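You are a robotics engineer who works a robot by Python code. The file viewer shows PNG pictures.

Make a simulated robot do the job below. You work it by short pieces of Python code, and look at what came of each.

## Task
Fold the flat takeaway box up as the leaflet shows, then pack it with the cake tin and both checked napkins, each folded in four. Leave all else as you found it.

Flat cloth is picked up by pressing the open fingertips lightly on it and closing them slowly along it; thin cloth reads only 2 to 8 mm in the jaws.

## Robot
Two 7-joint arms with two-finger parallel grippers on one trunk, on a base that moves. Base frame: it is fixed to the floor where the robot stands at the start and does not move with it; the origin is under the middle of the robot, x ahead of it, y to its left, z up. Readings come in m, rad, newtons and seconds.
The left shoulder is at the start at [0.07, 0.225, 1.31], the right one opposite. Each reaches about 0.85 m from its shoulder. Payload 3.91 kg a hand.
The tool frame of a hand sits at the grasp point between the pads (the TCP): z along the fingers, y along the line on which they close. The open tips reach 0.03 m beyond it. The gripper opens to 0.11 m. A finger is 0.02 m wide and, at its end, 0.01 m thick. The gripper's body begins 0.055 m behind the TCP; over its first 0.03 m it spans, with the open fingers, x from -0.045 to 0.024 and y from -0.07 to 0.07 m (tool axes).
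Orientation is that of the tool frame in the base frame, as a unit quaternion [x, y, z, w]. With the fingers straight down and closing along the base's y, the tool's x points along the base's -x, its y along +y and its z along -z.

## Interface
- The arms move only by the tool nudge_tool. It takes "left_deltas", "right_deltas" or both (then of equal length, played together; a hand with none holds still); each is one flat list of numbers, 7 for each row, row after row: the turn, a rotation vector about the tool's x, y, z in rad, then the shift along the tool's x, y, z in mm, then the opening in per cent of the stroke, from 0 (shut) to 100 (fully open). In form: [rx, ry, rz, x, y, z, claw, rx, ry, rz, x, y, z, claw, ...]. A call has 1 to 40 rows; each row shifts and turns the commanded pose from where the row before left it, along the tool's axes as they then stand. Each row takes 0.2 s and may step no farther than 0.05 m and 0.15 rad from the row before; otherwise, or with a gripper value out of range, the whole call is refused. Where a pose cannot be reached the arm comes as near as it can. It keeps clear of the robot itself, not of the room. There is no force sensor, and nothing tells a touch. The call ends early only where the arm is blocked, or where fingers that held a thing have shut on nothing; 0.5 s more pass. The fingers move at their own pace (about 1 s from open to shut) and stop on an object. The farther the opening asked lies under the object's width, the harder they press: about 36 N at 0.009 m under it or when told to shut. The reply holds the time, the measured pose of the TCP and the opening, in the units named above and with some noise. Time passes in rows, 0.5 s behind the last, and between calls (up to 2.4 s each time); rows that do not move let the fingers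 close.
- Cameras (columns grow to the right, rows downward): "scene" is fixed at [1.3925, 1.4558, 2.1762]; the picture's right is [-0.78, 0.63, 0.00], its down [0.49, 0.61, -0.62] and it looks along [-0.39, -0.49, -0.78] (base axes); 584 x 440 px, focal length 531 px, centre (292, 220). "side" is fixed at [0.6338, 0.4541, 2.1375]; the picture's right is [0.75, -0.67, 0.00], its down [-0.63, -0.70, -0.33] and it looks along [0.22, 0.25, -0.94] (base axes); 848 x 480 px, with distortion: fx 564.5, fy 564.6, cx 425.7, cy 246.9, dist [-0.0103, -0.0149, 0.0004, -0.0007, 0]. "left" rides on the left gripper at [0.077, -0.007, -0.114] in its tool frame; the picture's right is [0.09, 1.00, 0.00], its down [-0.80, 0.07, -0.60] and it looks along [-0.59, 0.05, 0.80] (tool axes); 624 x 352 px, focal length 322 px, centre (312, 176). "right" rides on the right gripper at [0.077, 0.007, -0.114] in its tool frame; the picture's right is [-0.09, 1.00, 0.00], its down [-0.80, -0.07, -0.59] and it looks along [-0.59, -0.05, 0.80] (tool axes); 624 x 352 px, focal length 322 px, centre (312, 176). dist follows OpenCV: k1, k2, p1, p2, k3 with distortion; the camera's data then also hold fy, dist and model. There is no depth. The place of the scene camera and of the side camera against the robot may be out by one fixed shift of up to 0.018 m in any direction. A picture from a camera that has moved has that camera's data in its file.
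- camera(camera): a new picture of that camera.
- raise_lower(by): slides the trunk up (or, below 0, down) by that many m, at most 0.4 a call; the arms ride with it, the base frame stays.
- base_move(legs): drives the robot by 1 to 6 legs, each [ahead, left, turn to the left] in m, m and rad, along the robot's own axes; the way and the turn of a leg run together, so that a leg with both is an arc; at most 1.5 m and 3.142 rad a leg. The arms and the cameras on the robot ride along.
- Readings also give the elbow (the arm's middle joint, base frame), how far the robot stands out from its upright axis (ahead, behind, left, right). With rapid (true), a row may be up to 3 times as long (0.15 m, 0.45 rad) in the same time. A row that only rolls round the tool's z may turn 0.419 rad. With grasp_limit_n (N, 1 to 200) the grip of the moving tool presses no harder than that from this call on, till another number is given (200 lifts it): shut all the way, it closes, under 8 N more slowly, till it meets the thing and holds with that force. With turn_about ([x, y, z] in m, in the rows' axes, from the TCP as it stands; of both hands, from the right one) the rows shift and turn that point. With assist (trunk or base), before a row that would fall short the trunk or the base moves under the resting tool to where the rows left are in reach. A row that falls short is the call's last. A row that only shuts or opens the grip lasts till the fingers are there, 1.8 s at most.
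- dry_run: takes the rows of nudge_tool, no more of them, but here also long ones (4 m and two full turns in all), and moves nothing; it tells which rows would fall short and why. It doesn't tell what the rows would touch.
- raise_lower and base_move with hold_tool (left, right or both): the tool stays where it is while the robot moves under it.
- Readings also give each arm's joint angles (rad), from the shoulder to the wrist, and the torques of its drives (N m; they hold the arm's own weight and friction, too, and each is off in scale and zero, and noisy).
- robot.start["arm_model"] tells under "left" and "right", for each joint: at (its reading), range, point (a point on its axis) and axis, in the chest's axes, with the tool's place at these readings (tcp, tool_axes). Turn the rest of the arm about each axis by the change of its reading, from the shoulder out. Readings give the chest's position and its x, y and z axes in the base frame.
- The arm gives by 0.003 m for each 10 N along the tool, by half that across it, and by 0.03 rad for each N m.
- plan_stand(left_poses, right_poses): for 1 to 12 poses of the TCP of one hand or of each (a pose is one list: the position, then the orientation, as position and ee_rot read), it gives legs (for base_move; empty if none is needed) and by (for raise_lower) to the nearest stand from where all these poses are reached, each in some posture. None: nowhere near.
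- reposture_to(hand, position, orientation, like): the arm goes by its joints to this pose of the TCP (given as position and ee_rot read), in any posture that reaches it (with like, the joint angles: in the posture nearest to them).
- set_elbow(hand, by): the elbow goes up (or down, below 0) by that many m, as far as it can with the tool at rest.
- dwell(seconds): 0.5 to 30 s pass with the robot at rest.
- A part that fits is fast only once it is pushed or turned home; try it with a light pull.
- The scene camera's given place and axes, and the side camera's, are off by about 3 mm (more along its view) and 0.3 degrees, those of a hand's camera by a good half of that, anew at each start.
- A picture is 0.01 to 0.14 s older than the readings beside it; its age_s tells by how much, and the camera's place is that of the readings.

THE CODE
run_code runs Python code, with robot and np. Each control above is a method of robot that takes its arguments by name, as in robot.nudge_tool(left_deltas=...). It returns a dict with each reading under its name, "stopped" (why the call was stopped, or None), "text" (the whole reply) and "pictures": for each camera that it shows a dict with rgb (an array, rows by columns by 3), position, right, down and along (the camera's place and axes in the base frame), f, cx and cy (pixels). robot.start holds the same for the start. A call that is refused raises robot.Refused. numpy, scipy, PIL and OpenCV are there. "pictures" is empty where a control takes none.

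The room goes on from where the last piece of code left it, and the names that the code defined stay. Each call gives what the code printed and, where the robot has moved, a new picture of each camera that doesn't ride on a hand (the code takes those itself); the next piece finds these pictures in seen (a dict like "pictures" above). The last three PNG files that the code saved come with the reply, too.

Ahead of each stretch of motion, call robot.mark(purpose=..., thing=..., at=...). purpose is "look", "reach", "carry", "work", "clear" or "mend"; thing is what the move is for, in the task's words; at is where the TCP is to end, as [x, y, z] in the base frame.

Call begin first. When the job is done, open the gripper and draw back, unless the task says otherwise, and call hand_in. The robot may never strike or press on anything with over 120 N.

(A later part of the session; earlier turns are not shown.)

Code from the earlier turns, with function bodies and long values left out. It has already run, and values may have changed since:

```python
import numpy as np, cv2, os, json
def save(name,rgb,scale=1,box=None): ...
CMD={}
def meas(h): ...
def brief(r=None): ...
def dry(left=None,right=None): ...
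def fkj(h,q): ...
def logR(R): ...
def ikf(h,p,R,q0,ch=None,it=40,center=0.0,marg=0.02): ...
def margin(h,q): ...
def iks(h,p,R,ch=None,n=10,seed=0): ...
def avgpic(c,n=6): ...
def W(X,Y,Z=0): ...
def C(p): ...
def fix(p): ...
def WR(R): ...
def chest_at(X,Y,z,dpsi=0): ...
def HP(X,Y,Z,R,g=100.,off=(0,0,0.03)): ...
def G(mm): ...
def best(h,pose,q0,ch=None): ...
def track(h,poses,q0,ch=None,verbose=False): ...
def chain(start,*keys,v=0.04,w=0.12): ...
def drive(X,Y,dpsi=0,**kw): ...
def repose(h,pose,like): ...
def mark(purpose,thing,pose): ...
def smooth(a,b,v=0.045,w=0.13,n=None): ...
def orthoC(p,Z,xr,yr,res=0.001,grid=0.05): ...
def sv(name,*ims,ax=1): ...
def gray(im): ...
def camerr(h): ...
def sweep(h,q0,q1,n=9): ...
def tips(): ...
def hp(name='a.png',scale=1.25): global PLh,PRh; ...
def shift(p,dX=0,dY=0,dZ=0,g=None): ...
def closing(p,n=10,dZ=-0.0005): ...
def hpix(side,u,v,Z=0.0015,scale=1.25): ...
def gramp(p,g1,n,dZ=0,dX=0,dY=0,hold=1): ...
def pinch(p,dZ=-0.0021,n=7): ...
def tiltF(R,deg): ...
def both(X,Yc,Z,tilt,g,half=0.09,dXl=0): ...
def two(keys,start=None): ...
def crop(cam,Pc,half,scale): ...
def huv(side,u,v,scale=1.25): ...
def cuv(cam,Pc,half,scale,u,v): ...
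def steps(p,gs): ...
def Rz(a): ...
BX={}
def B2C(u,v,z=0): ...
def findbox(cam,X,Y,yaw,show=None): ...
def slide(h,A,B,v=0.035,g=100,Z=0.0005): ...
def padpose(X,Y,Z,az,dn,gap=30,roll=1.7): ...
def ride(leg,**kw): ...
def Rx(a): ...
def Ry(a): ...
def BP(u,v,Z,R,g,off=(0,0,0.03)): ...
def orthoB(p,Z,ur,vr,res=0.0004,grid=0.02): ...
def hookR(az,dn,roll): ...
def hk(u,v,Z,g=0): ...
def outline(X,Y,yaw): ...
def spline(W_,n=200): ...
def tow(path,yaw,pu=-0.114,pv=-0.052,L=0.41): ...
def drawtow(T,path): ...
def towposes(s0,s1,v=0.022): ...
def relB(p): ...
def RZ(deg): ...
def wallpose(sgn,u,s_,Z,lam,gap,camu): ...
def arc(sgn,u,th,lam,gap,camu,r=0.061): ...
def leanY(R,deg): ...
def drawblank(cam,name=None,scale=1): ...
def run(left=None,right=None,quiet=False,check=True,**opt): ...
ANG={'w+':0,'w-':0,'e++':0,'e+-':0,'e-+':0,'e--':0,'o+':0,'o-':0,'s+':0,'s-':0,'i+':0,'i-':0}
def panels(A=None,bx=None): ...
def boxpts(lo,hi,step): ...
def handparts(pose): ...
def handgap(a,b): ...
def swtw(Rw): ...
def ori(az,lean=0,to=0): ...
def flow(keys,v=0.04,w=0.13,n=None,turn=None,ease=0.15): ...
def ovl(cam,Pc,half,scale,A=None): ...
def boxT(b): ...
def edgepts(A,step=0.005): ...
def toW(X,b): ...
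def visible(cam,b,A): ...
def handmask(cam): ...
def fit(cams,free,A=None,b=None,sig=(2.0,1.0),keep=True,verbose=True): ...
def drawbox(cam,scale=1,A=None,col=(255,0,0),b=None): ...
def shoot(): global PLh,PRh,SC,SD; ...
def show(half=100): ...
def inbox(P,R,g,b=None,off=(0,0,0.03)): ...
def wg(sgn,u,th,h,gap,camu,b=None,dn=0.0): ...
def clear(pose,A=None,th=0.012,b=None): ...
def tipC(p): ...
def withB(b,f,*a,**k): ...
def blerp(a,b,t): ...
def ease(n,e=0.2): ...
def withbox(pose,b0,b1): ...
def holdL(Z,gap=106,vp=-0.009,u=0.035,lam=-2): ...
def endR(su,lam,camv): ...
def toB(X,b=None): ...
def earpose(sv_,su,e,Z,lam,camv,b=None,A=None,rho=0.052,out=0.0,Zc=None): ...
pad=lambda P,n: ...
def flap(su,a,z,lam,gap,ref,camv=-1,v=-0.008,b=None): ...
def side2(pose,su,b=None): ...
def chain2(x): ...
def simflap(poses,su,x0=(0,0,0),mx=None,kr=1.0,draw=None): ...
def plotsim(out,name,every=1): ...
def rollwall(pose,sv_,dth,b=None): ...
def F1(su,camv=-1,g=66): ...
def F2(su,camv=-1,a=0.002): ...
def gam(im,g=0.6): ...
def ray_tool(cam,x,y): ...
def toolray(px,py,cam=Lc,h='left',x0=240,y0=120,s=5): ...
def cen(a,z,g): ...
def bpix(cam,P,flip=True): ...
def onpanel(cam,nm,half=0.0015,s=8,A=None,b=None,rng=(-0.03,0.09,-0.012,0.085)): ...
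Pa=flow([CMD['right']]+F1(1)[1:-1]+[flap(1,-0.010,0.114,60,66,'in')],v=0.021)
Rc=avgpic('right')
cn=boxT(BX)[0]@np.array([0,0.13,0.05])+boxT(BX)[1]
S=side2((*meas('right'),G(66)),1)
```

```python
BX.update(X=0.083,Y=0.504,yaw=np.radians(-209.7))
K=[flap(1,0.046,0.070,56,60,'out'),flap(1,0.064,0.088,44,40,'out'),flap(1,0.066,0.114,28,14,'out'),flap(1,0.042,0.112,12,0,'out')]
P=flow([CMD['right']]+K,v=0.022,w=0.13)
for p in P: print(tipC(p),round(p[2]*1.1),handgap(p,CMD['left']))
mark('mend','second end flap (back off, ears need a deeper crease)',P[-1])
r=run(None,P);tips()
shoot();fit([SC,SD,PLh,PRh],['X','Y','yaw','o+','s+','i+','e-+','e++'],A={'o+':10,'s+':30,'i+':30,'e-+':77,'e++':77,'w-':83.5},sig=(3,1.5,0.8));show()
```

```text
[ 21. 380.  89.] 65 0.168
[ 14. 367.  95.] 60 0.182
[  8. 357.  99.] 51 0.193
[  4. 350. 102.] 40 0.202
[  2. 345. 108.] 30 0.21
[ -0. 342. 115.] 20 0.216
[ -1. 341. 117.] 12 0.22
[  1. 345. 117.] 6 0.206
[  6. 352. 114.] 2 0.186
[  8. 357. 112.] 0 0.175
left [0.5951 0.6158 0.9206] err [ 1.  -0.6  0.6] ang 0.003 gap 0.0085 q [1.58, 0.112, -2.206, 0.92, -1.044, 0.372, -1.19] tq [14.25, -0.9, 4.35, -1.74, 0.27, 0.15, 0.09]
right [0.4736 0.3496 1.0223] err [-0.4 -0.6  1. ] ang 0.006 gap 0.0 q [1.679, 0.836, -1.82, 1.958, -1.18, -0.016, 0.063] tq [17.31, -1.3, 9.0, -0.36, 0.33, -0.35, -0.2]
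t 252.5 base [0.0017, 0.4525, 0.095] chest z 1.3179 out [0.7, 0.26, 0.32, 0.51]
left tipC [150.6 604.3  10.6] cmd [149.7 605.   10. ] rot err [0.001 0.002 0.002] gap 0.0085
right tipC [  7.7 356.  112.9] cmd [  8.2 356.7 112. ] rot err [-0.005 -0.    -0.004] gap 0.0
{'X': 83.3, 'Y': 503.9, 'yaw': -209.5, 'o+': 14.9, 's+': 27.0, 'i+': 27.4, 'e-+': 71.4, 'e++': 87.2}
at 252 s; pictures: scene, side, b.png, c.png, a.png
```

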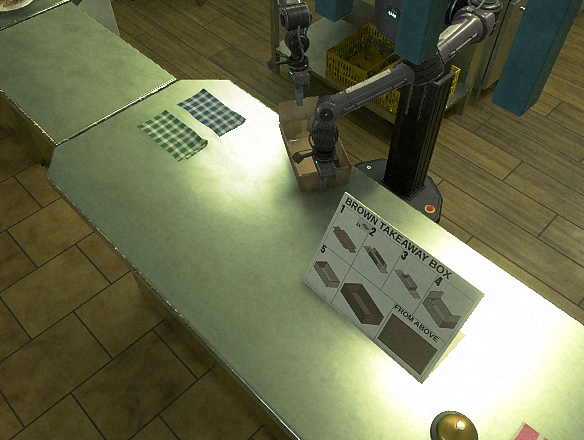

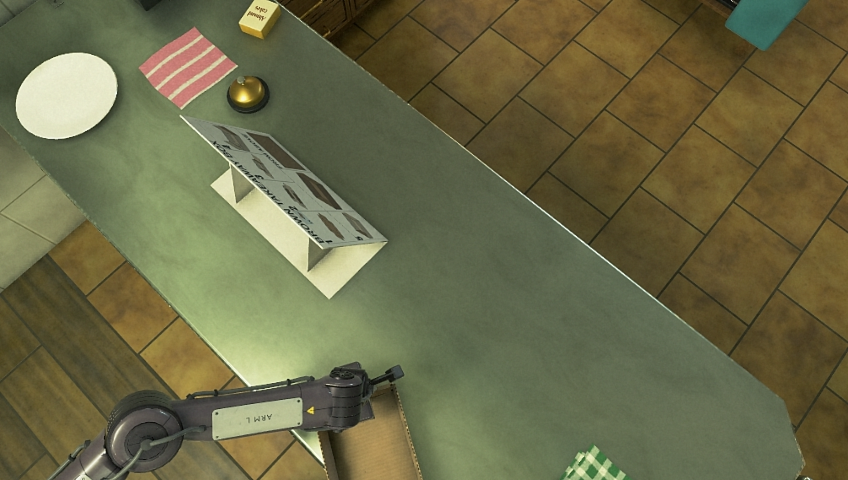

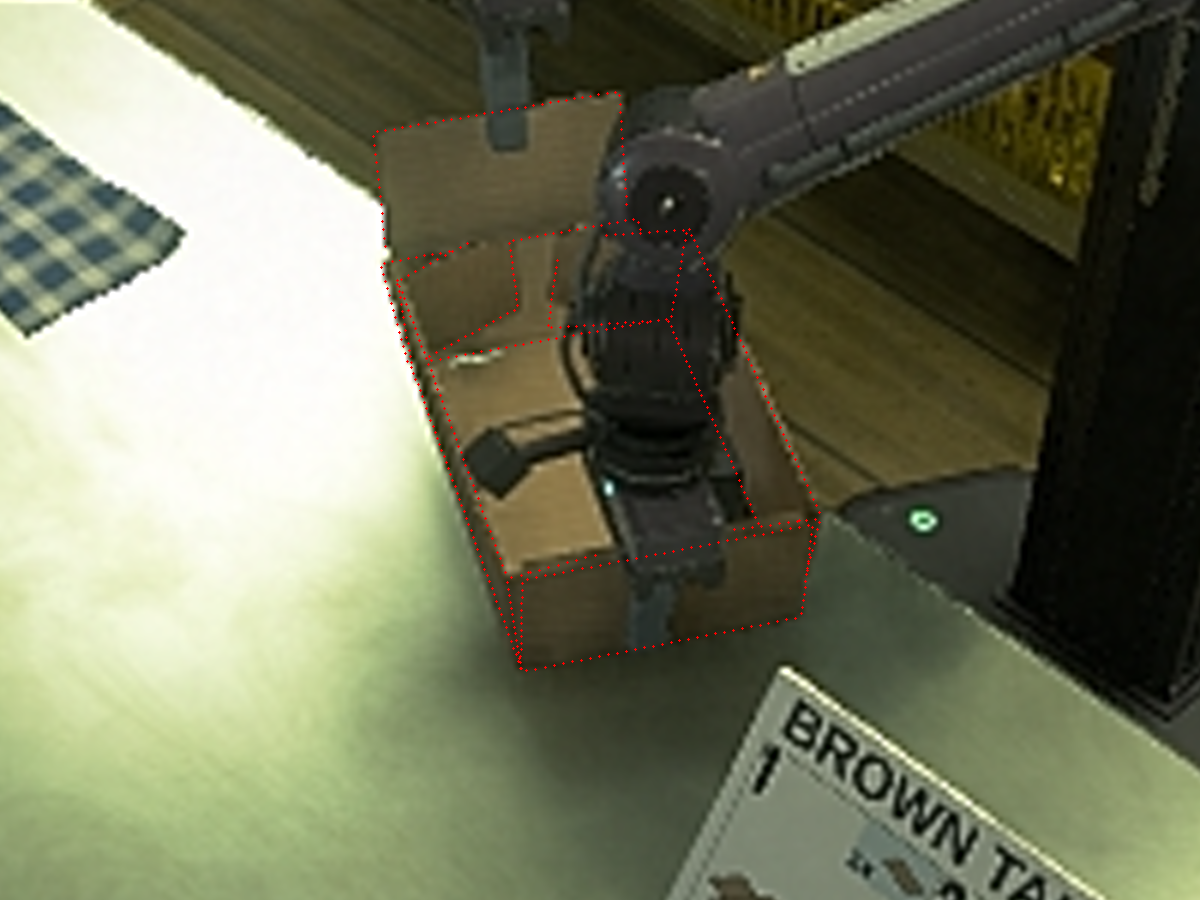

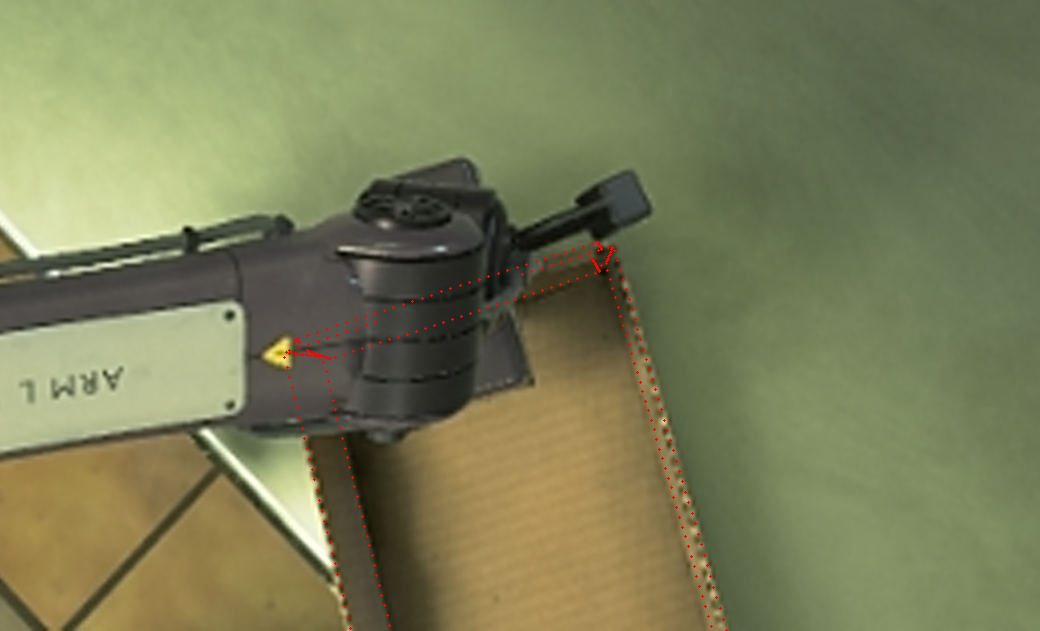

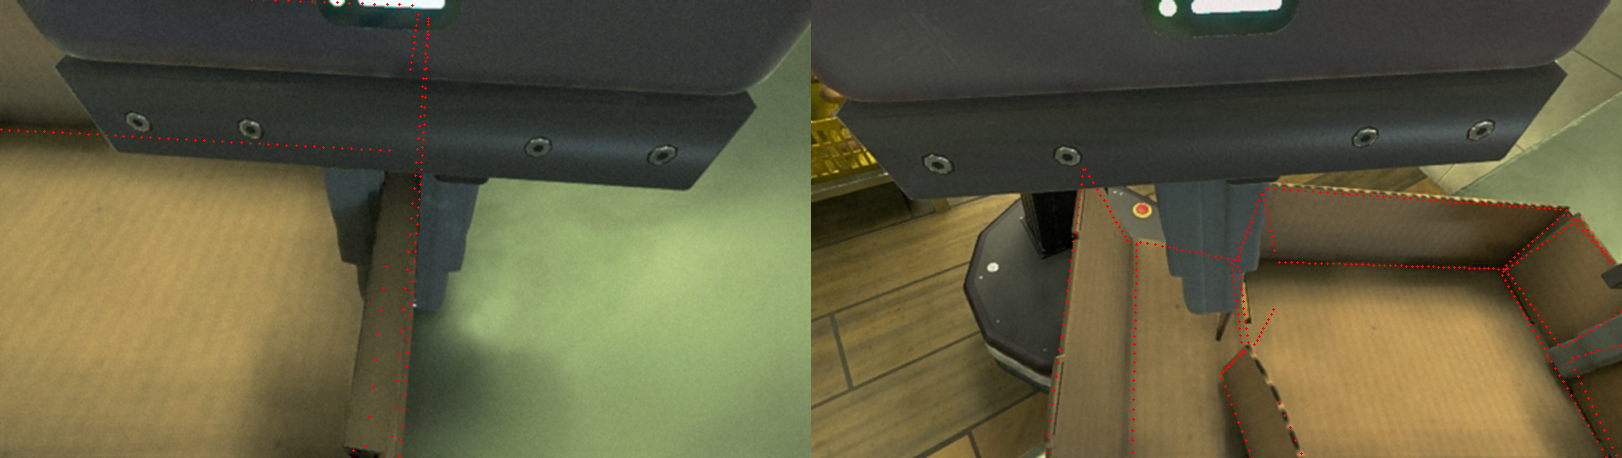

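```python
fit([SC,PRh],['e-+','e++'],A={'e++':72},sig=(1.2,0.7))
def eS(sv_,e,Z=0.034,lam=6,**k): return earpose(sv_,1,e,Z,lam,-1,**k)
e0=eS(-1,72,out=0.008,rho=0.056)
PD=flow([CMD['right'],shift(e0,dZ=0.04),e0],v=0.028)
es=[84,102,120,136,150,160,166]
E1=[eS(-1,e,rho=0.056) for e in es]
for p in PD: print(tipC(p),clear(p))
for e,p in zip(es,E1): print(e,tipC(p),toB(C(p[0]+p[1][:,2]*0.03)).round(3),clear(p,{'e-+':e}),handgap(p,CMD['left']))
print(dry(None,PD+E1))
```

```text
{'e-+': 71.2, 'e++': 71.4}
[ 21. 351. 101.] 
[ 32. 345.  86.] 
[ 35. 344.  69.] f-:e-+ 12
[ 35. 344.  51.] f-:e-+ 7
[ 35. 344.  34.] f-:e-+ 7
84 [ 37. 366.  34.] [-0.028  0.143  0.034] f-:e-+ -0 0.133
102 [ 41. 384.  34.] [-0.023  0.125  0.034] f-:e-+ 0 0.115
120 [ 51. 399.  34.] [-0.023  0.107  0.034] f-:e-+ 0 0.097
136 [ 64. 410.  34.] [-0.029  0.091  0.034] f+:e-+ 10 f-:e-+ 0 0.081
150 [ 79. 416.  34.] [-0.039  0.078  0.034] f+:e-+ 6 f-:e-+ 0 0.068
160 [ 91. 418.  34.] [-0.049  0.071  0.034] f+:e-+ 3 f-:e-+ 0 0.06
166 [ 98. 418.  34.] [-0.055  0.067  0.034] f+:e-+ 2 f-:e-+ -0 0.057
every row is in reach
at 252 s; pictures: scene, side
```

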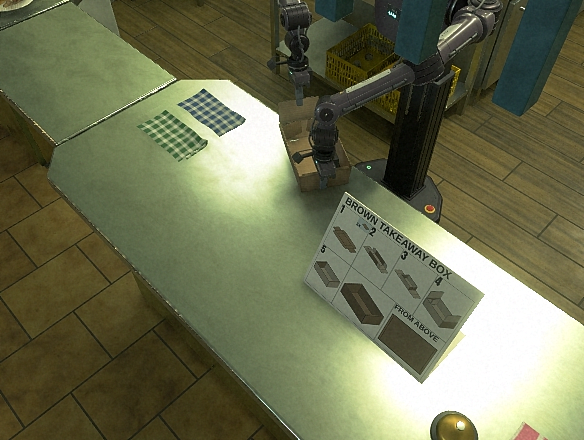

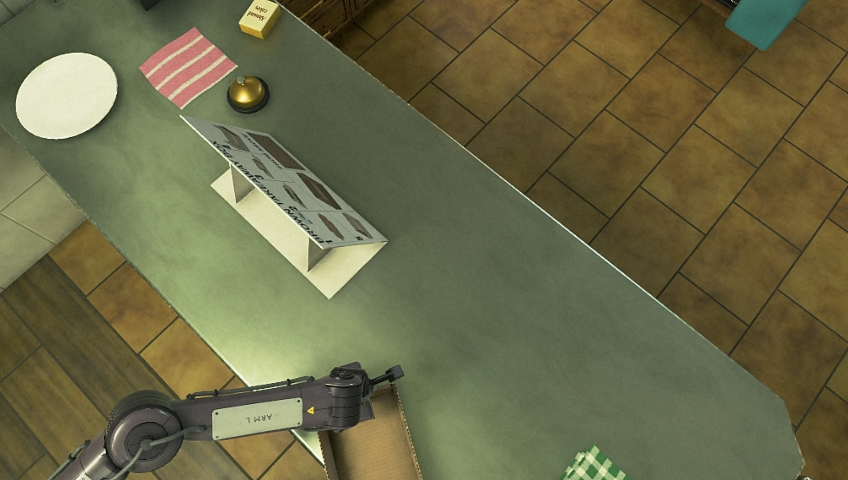

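```python
mark('mend','far ear of the box (deeper crease)',E1[-1])
r=run(None,PD+E1[:-1]);tips()
shoot();fit([SC,SD,PLh,PRh],['X','Y','yaw','w-','e-+'],A={'e-+':158},sig=(1.5,0.8));show()
```

```text
left [0.5955 0.6164 0.9206] err [1.4 0.  0.6] ang 0.006 gap 0.0085 q [1.58, 0.112, -2.204, 0.92, -1.045, 0.372, -1.187] tq [13.78, -1.77, 4.0, -1.34, -0.2, 0.09, -0.02]
right [0.5519 0.4217 0.9449] err [-0.2 -0.3  1.1] ang 0.006 gap 0.0 q [1.538, 0.379, -1.887, 1.368, -1.134, 0.031, -0.047] tq [21.28, -1.45, 9.28, -0.67, 0.26, -0.45, -0.17]
t 255.1 base [0.0017, 0.4525, 0.095] chest z 1.3179 out [0.7, 0.26, 0.32, 0.4]
left tipC [151.  604.9  10.6] cmd [149.7 605.   10. ] rot err [0.001 0.002 0.005] gap 0.0085
right tipC [ 91.  417.9  35.1] cmd [ 91.1 418.2  34. ] rot err [ 0.001 -0.002 -0.005] gap 0.0
{'X': 85.3, 'Y': 504.7, 'yaw': -209.4, 'w-': 84.4, 'e-+': 157.4}
at 255 s; pictures: scene, side, b.png, c.png, a.png
```

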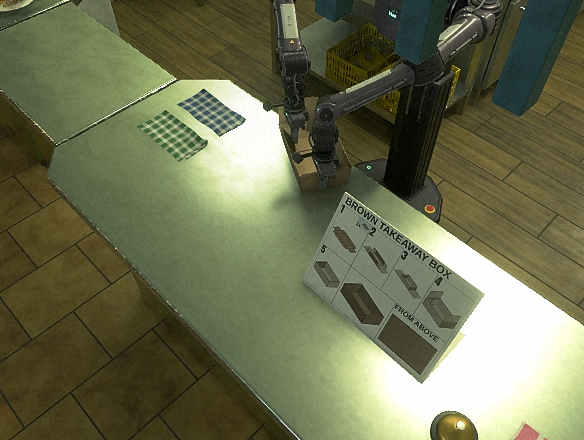

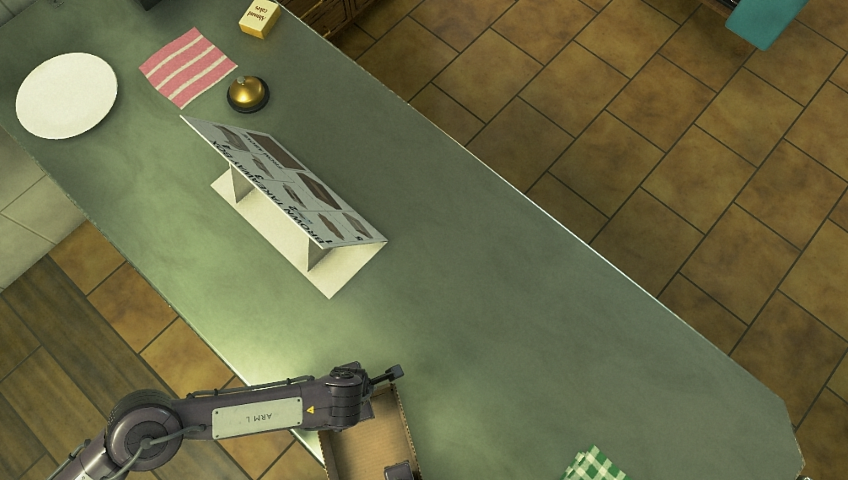

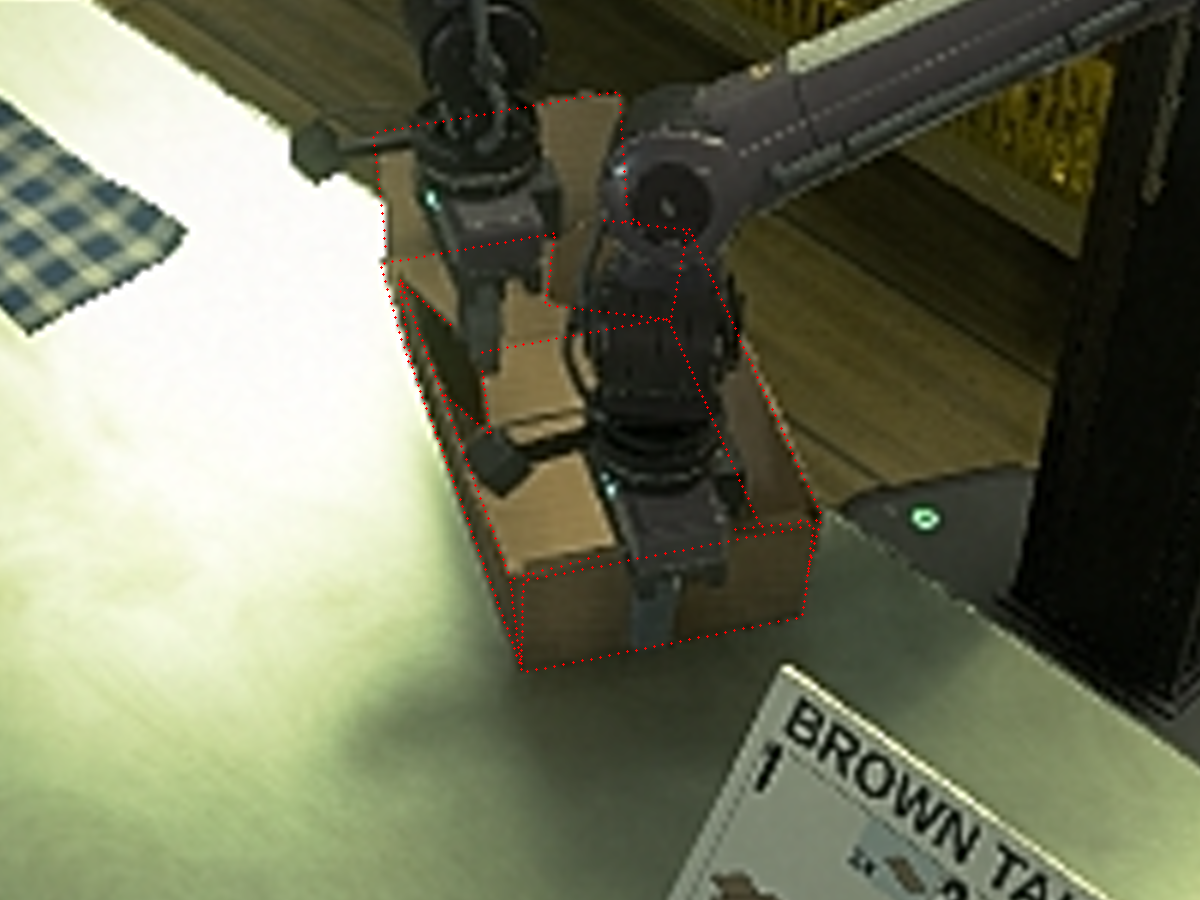

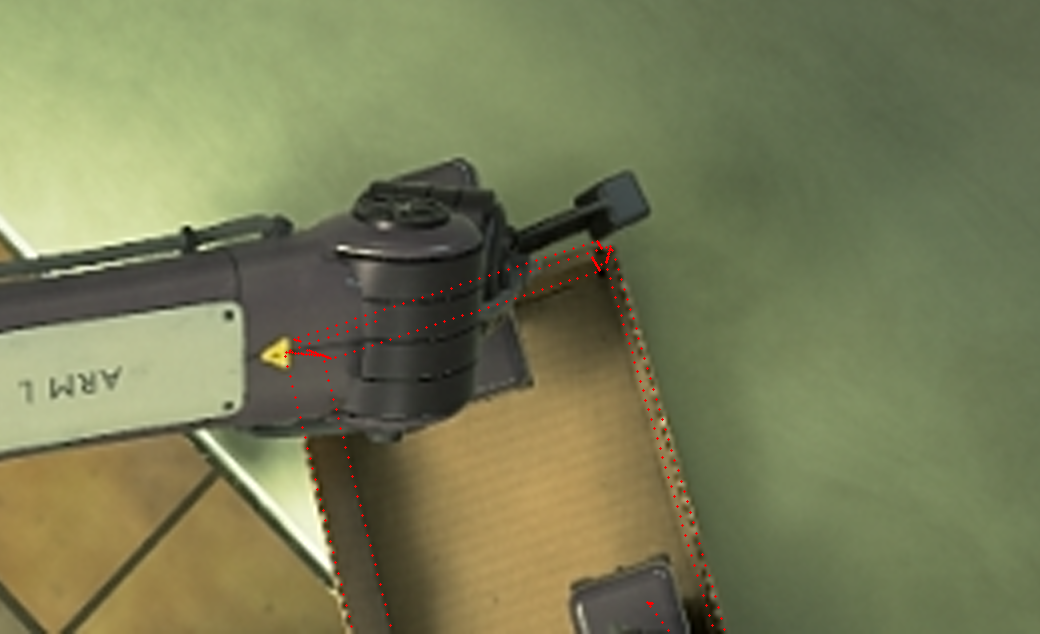

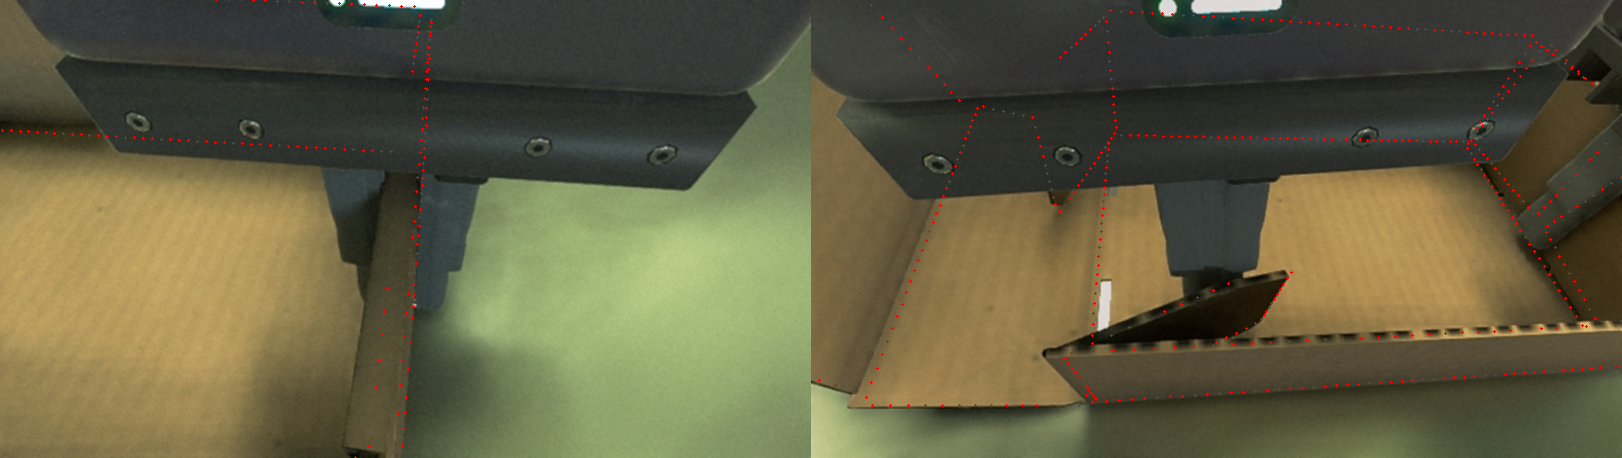

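```python
E1b=[eS(-1,e,rho=0.056) for e in (166,172,175)]
r=run(None,E1b+[E1b[-1]]*4,quiet=True);tips()
shoot();fit([SC,SD,PLh,PRh],['X','Y','yaw','w-','e-+'],A={'e-+':171},sig=(1.5,0.8))
save('c.png',gam(drawbox(PRh,2)[::-1,::-1],0.7))
BX.update(X=0.0835,Y=0.504,yaw=np.radians(-209.6))
back=[eS(-1,e,rho=0.056) for e in (160,140,118,98,82)]+[inbox([-0.006,0.158,0.036],endR(1,6,-1),0)]
for p in back: print(tipC(p),toB(C(p[0]+p[1][:,2]*0.03)).round(3),clear(p,{'e-+':88}))
r=run(None,back)
shoot()
for a0 in (75,88): fit([SC,PRh],['e-+'],A={'e-+':a0},sig=(2,0.8))
save('a.png',gam(drawbox(PRh,2)[::-1,::-1],0.7));save('b.png',ovl(SC,(BX['X'],BX['Y'],0.03),100,6))
```

```text
left tipC [151.1 604.6  10.6] cmd [149.7 605.   10. ] rot err [0.001 0.002 0.014] gap 0.0085
right tipC [109.2 417.7  35. ] cmd [109.8 417.6  34. ] rot err [ 0.001 -0.002 -0.006] gap 0.0
{'X': 86.7, 'Y': 503.1, 'yaw': -208.7, 'w-': 85.8, 'e-+': 171.6}
[ 89. 419.  34.] [-0.047  0.071  0.034] 
[ 67. 413.  34.] [-0.03   0.087  0.034] f+:e-+ 9
[ 48. 398.  34.] [-0.022  0.11   0.034] f+:e-+ -1 f-:e-+ 5
[ 39. 381.  34.] [-0.022  0.129  0.034] f+:e-+ 7 f-:e-+ -1
[ 36. 364.  34.] [-0.027  0.145  0.034] f-:e-+ 7
[ 11. 364.  36.] [-0.006  0.158  0.036] f-:e++ 7
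left [0.5948 0.6156 0.9206] err [ 0.7 -0.8  0.6] ang 0.003 gap 0.0085 q [1.581, 0.112, -2.206, 0.922, -1.045, 0.372, -1.189] tq [14.36, -1.3, 3.99, -2.29, -0.27, 0.23, 0.04]
right [0.477  0.3595 0.9468] err [-0.1 -0.7  1. ] ang 0.008 gap 0.0 q [1.559, 0.674, -1.909, 1.789, -1.124, -0.098, 0.042] tq [17.69, -1.61, 9.29, -0.45, -0.05, -0.21, -0.08]
t 258.2 base [0.0017, 0.4525, 0.095] chest z 1.3169 out [0.7, 0.26, 0.32, 0.47]
{'e-+': 88.8}
{'e-+': 88.8}
at 258 s; pictures: scene, side, c.png, a.png, b.png
```

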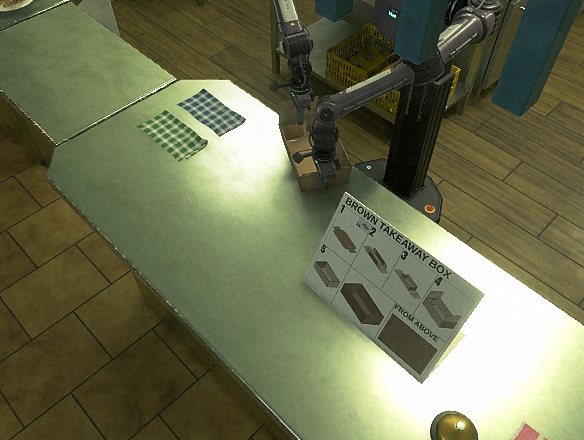

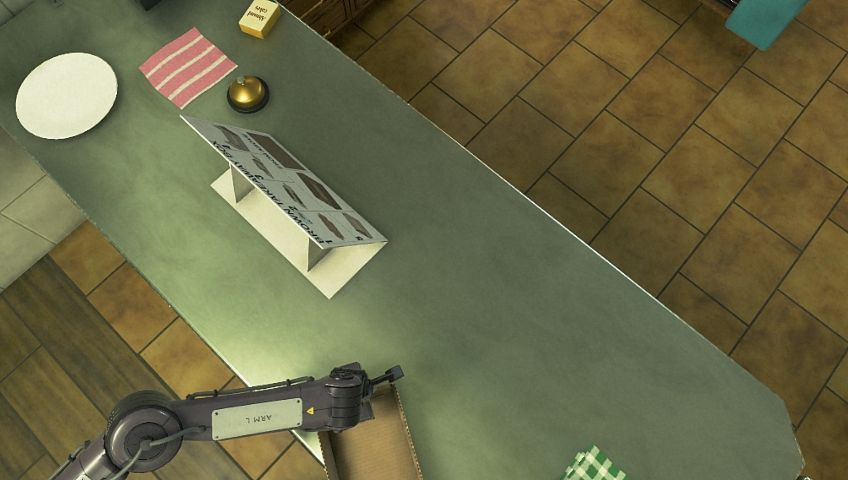

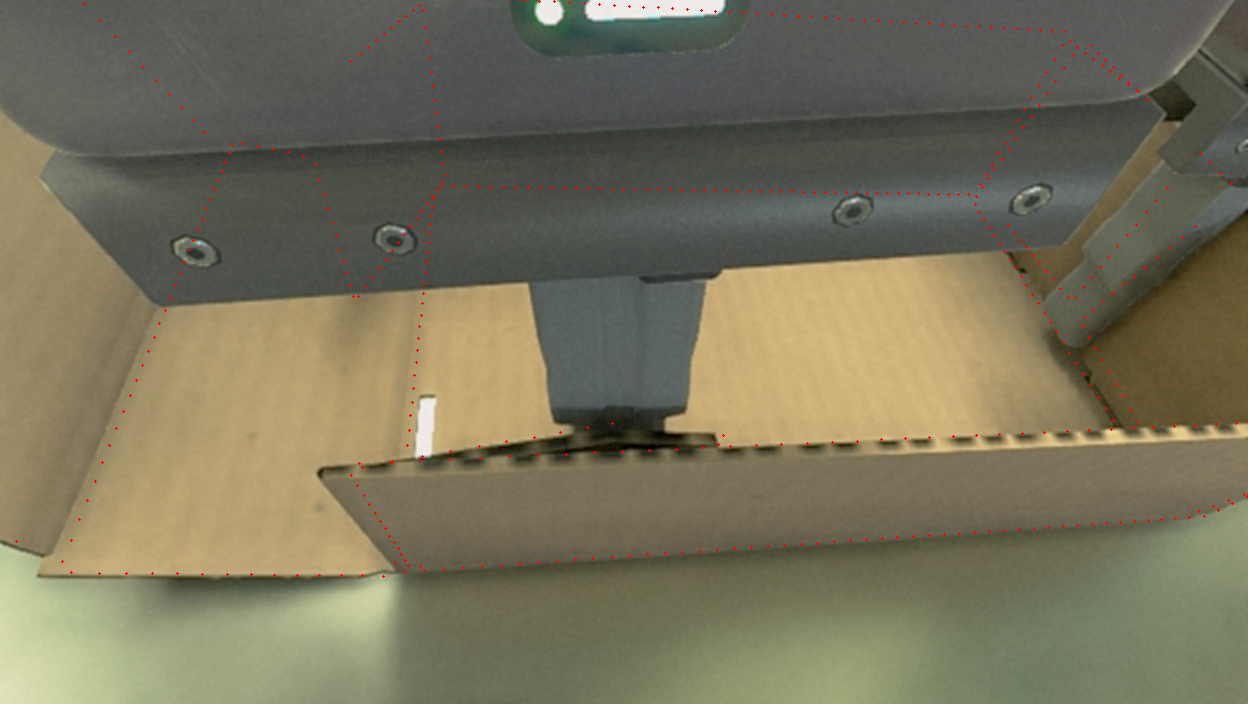

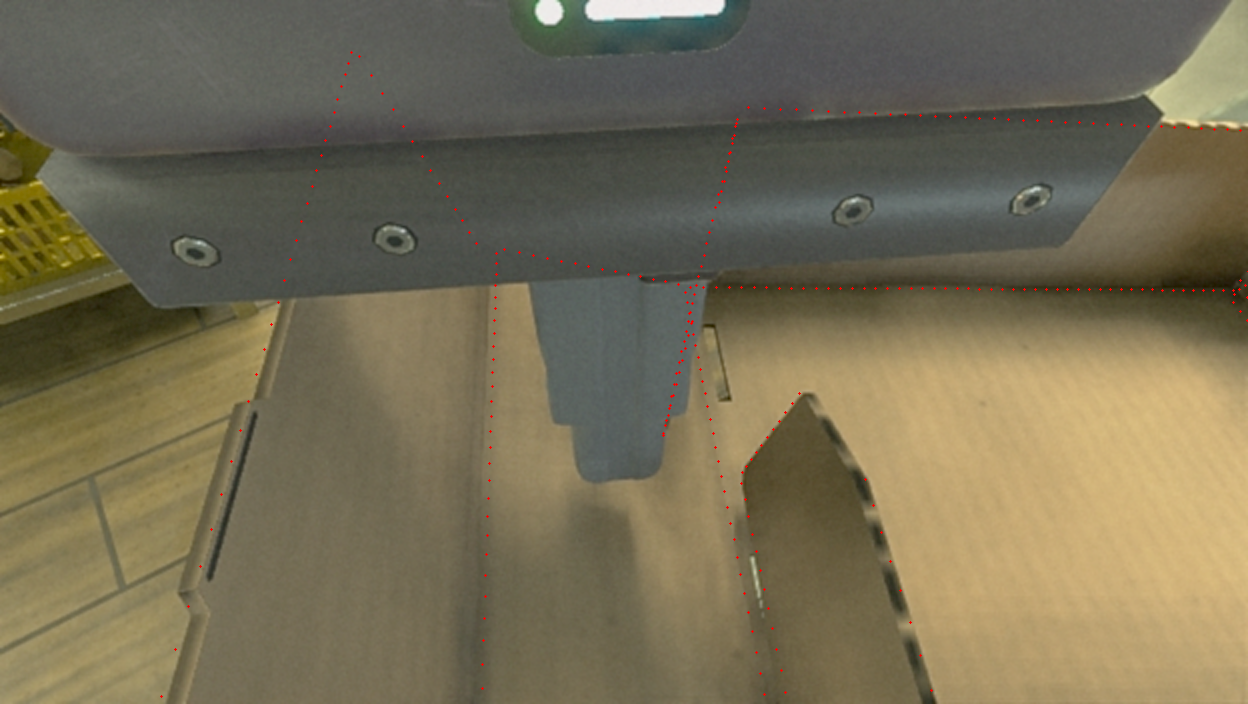

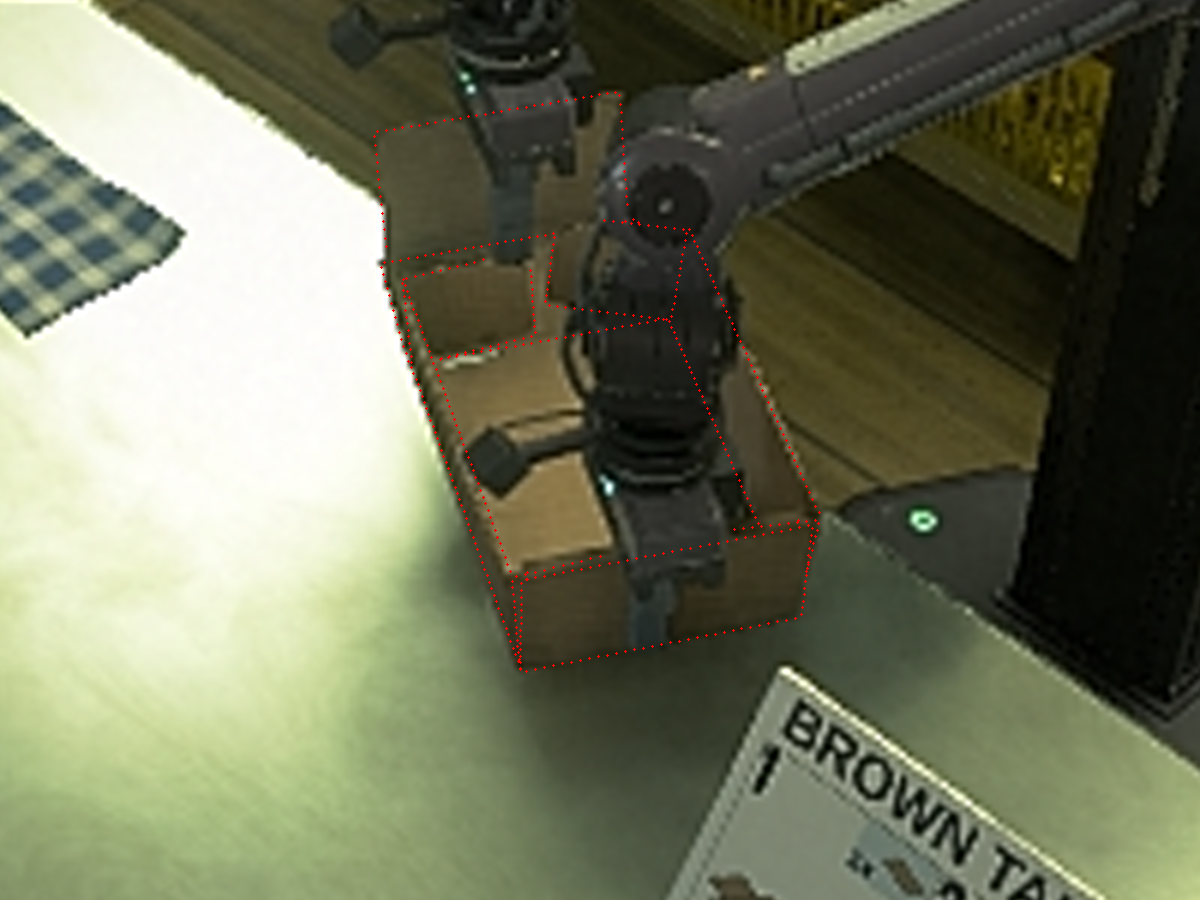

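```python
import inspect
shoot();show()
Es=[(72,0.008),(84,0),(102,0),(120,0),(136,0),(150,0),(160,0),(166,0),(172,0),(175,0)]
print(np.round(toB(tips(CMD['right'])[None] if False else np.array([CMD['right'][0]+CMD['right'][1][:,2]*0.03])),4))
for e,o in Es:
    p=eS(1,e,rho=0.056,out=o)
    print(e,np.round(toB(np.array([p[0]+p[1][:,2]*0.03]))[0],4),clear(p,{'e++':e},th=0.008),'|',round(handgap(CMD['left'],p),3) )
```

```text
[[-0.413  -0.0725  0.916 ]]
72 [-0.3713 -0.0637  0.914 ] f-:e++ 8 | 0.153
84 [-0.3786 -0.0844  0.914 ] f-:e++ -0 | 0.133
102 [-0.3819 -0.1024  0.914 ] f-:e++ 0 | 0.115
120 [-0.3797 -0.1202  0.914 ] f-:e++ -0 | 0.097
136 [-0.3721 -0.1359  0.914 ] f-:e++ -0 | 0.081
150 [-0.3611 -0.1476  0.914 ] f+:e++ 6 f-:e++ -0 | 0.068
160 [-0.3509 -0.1541  0.914 ] f+:e++ 4 f-:e++ 0 | 0.061
166 [-0.3442 -0.157   0.914 ] f+:e++ 2 f-:e++ -0 | 0.058
172 [-0.3377 -0.159   0.914 ] f+:e++ 1 f-:e++ 0 | 0.055
175 [-0.3344 -0.1597  0.914 ] f+:w+ 5 f+:e++ 1 f-:w+ 5 f-:e++ 0 | 0.054
at 258 s; pictures: b.png, c.png, a.png
```

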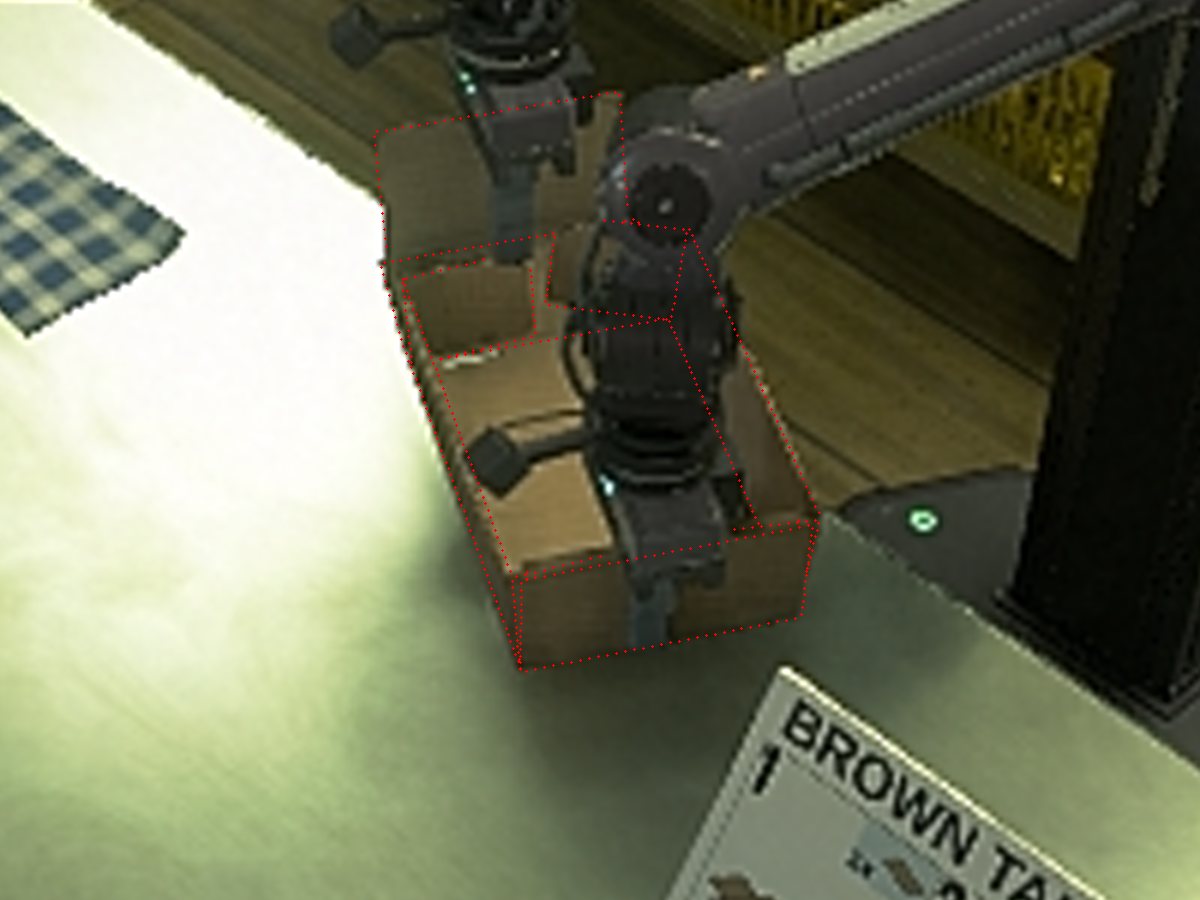

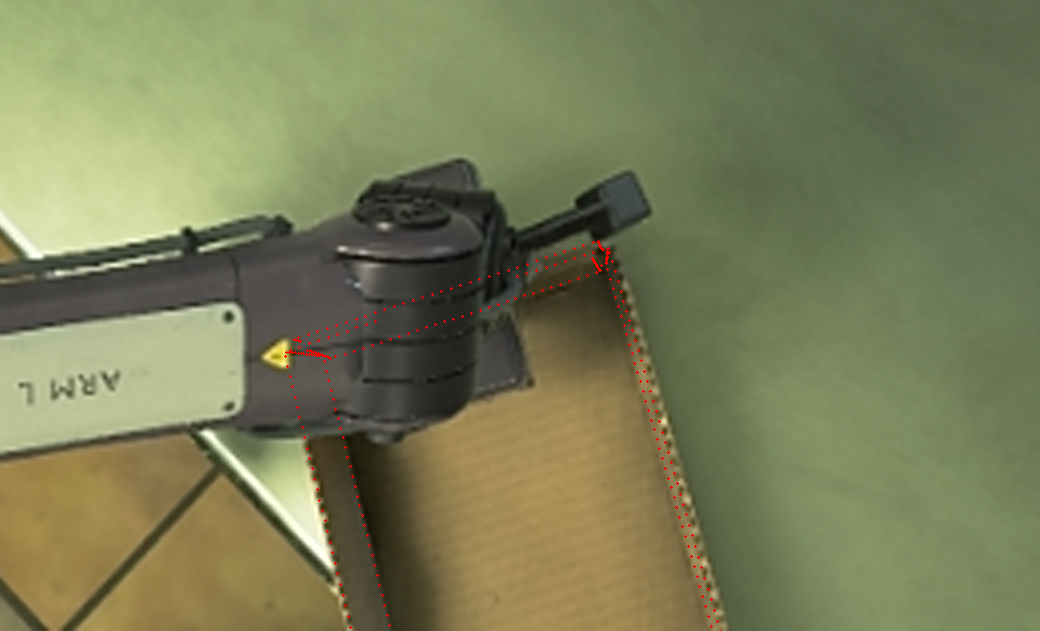

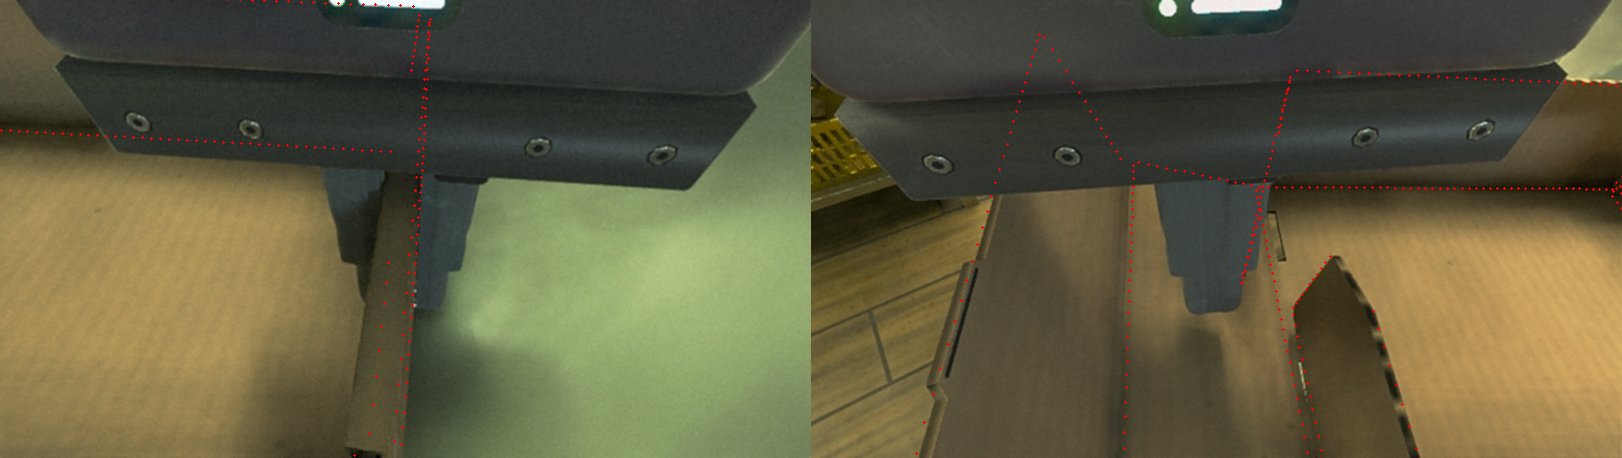

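```python
keys=[CMD['right']]+[eS(1,e,rho=0.056,out=o) for e,o in Es]
P1=flow(keys,v=0.02)
back=[eS(1,e,rho=0.056,out=0.001) for e in (160,140,118,98,82)]
P2=flow([keys[-1]]+back,v=0.025)
path=P1+[P1[-1]]*4+P2
print(len(P1),len(P2))
for p in path[:5]: print(np.round(toB(np.array([C(p[0]+p[1][:,2]*0.03)]))[0],4),clear(p,th=0.008))
print(dry(None,path))
```

```text
11 6
[0.0071 0.1628 0.0354] f-:e++ 3
[0.027  0.1668 0.0345] 
[0.0359 0.1636 0.034 ] f-:e++ 8
[0.0309 0.1506 0.034 ] f-:e++ -1
[0.0241 0.1342 0.034 ] f+:e++ -1 f-:e++ -1
every row is in reach
at 258 s; pictures: scene, side
```

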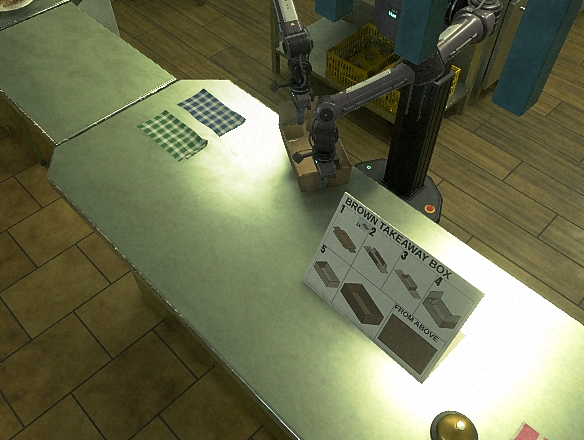

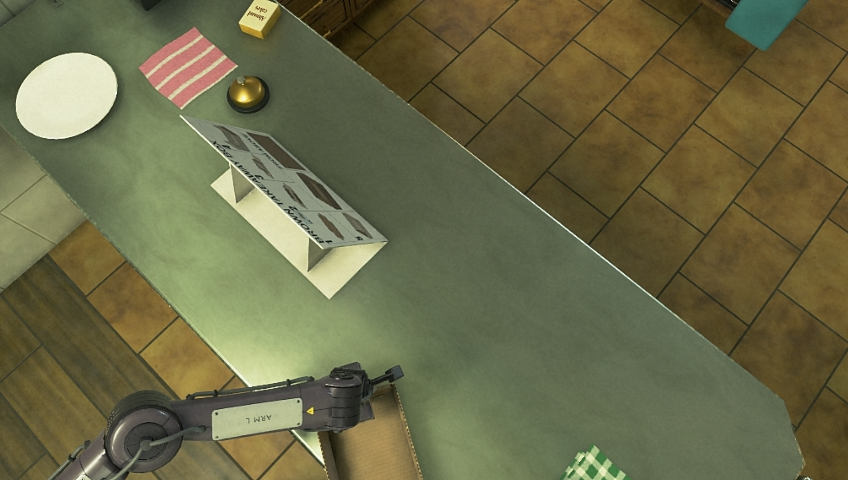

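```python
mark('work','takeaway box: near ear of the second end',P1[-1])
r=run(None,path)
brief(r)
shoot()
A,b=fit([SC,PRh],['e++'],A={'e++':86},keep=False)
ANG['e++']=88
show()
save('c.png',np.concatenate([crop(SC,(0.02,0.40,0.03),45,10)],1))
```

```text
left [0.5948 0.6157 0.9206] err [ 0.7 -0.7  0.6] ang 0.002 gap 0.0085 q [1.585, 0.113, -2.204, 0.925, -1.047, 0.372, -1.189] tq [14.7, -0.57, 4.35, -1.5, 0.22, -0.32, 0.15]
right [0.4506 0.384  0.9441] err [-0.2 -1.   0.3] ang 0.007 gap 0.0 q [1.532, 0.628, -1.885, 1.848, -1.147, -0.141, 0.14] tq [16.89, -2.0, 9.53, 0.51, -0.07, -0.21, -0.17]
t 262.7 base [0.0017, 0.4525, 0.095] chest z 1.3154 out [0.7, 0.26, 0.32, 0.46]
left [0.5948 0.6157 0.9206] err [ 0.7 -0.7  0.6] ang 0.002 gap 0.0085 q [1.585, 0.113, -2.204, 0.925, -1.047, 0.372, -1.189] tq [14.7, -0.57, 4.35, -1.5, 0.22, -0.32, 0.15]
right [0.4506 0.384  0.9441] err [-0.2 -1.   0.3] ang 0.007 gap 0.0 q [1.532, 0.628, -1.885, 1.848, -1.147, -0.141, 0.14] tq [16.89, -2.0, 9.53, 0.51, -0.07, -0.21, -0.17]
t 262.7 base [0.0017, 0.4525, 0.095] chest z 1.3154 out [0.7, 0.26, 0.32, 0.46]
{'e++': 86.5}
at 263 s; pictures: scene, side, b.png, a.png, c.png
```

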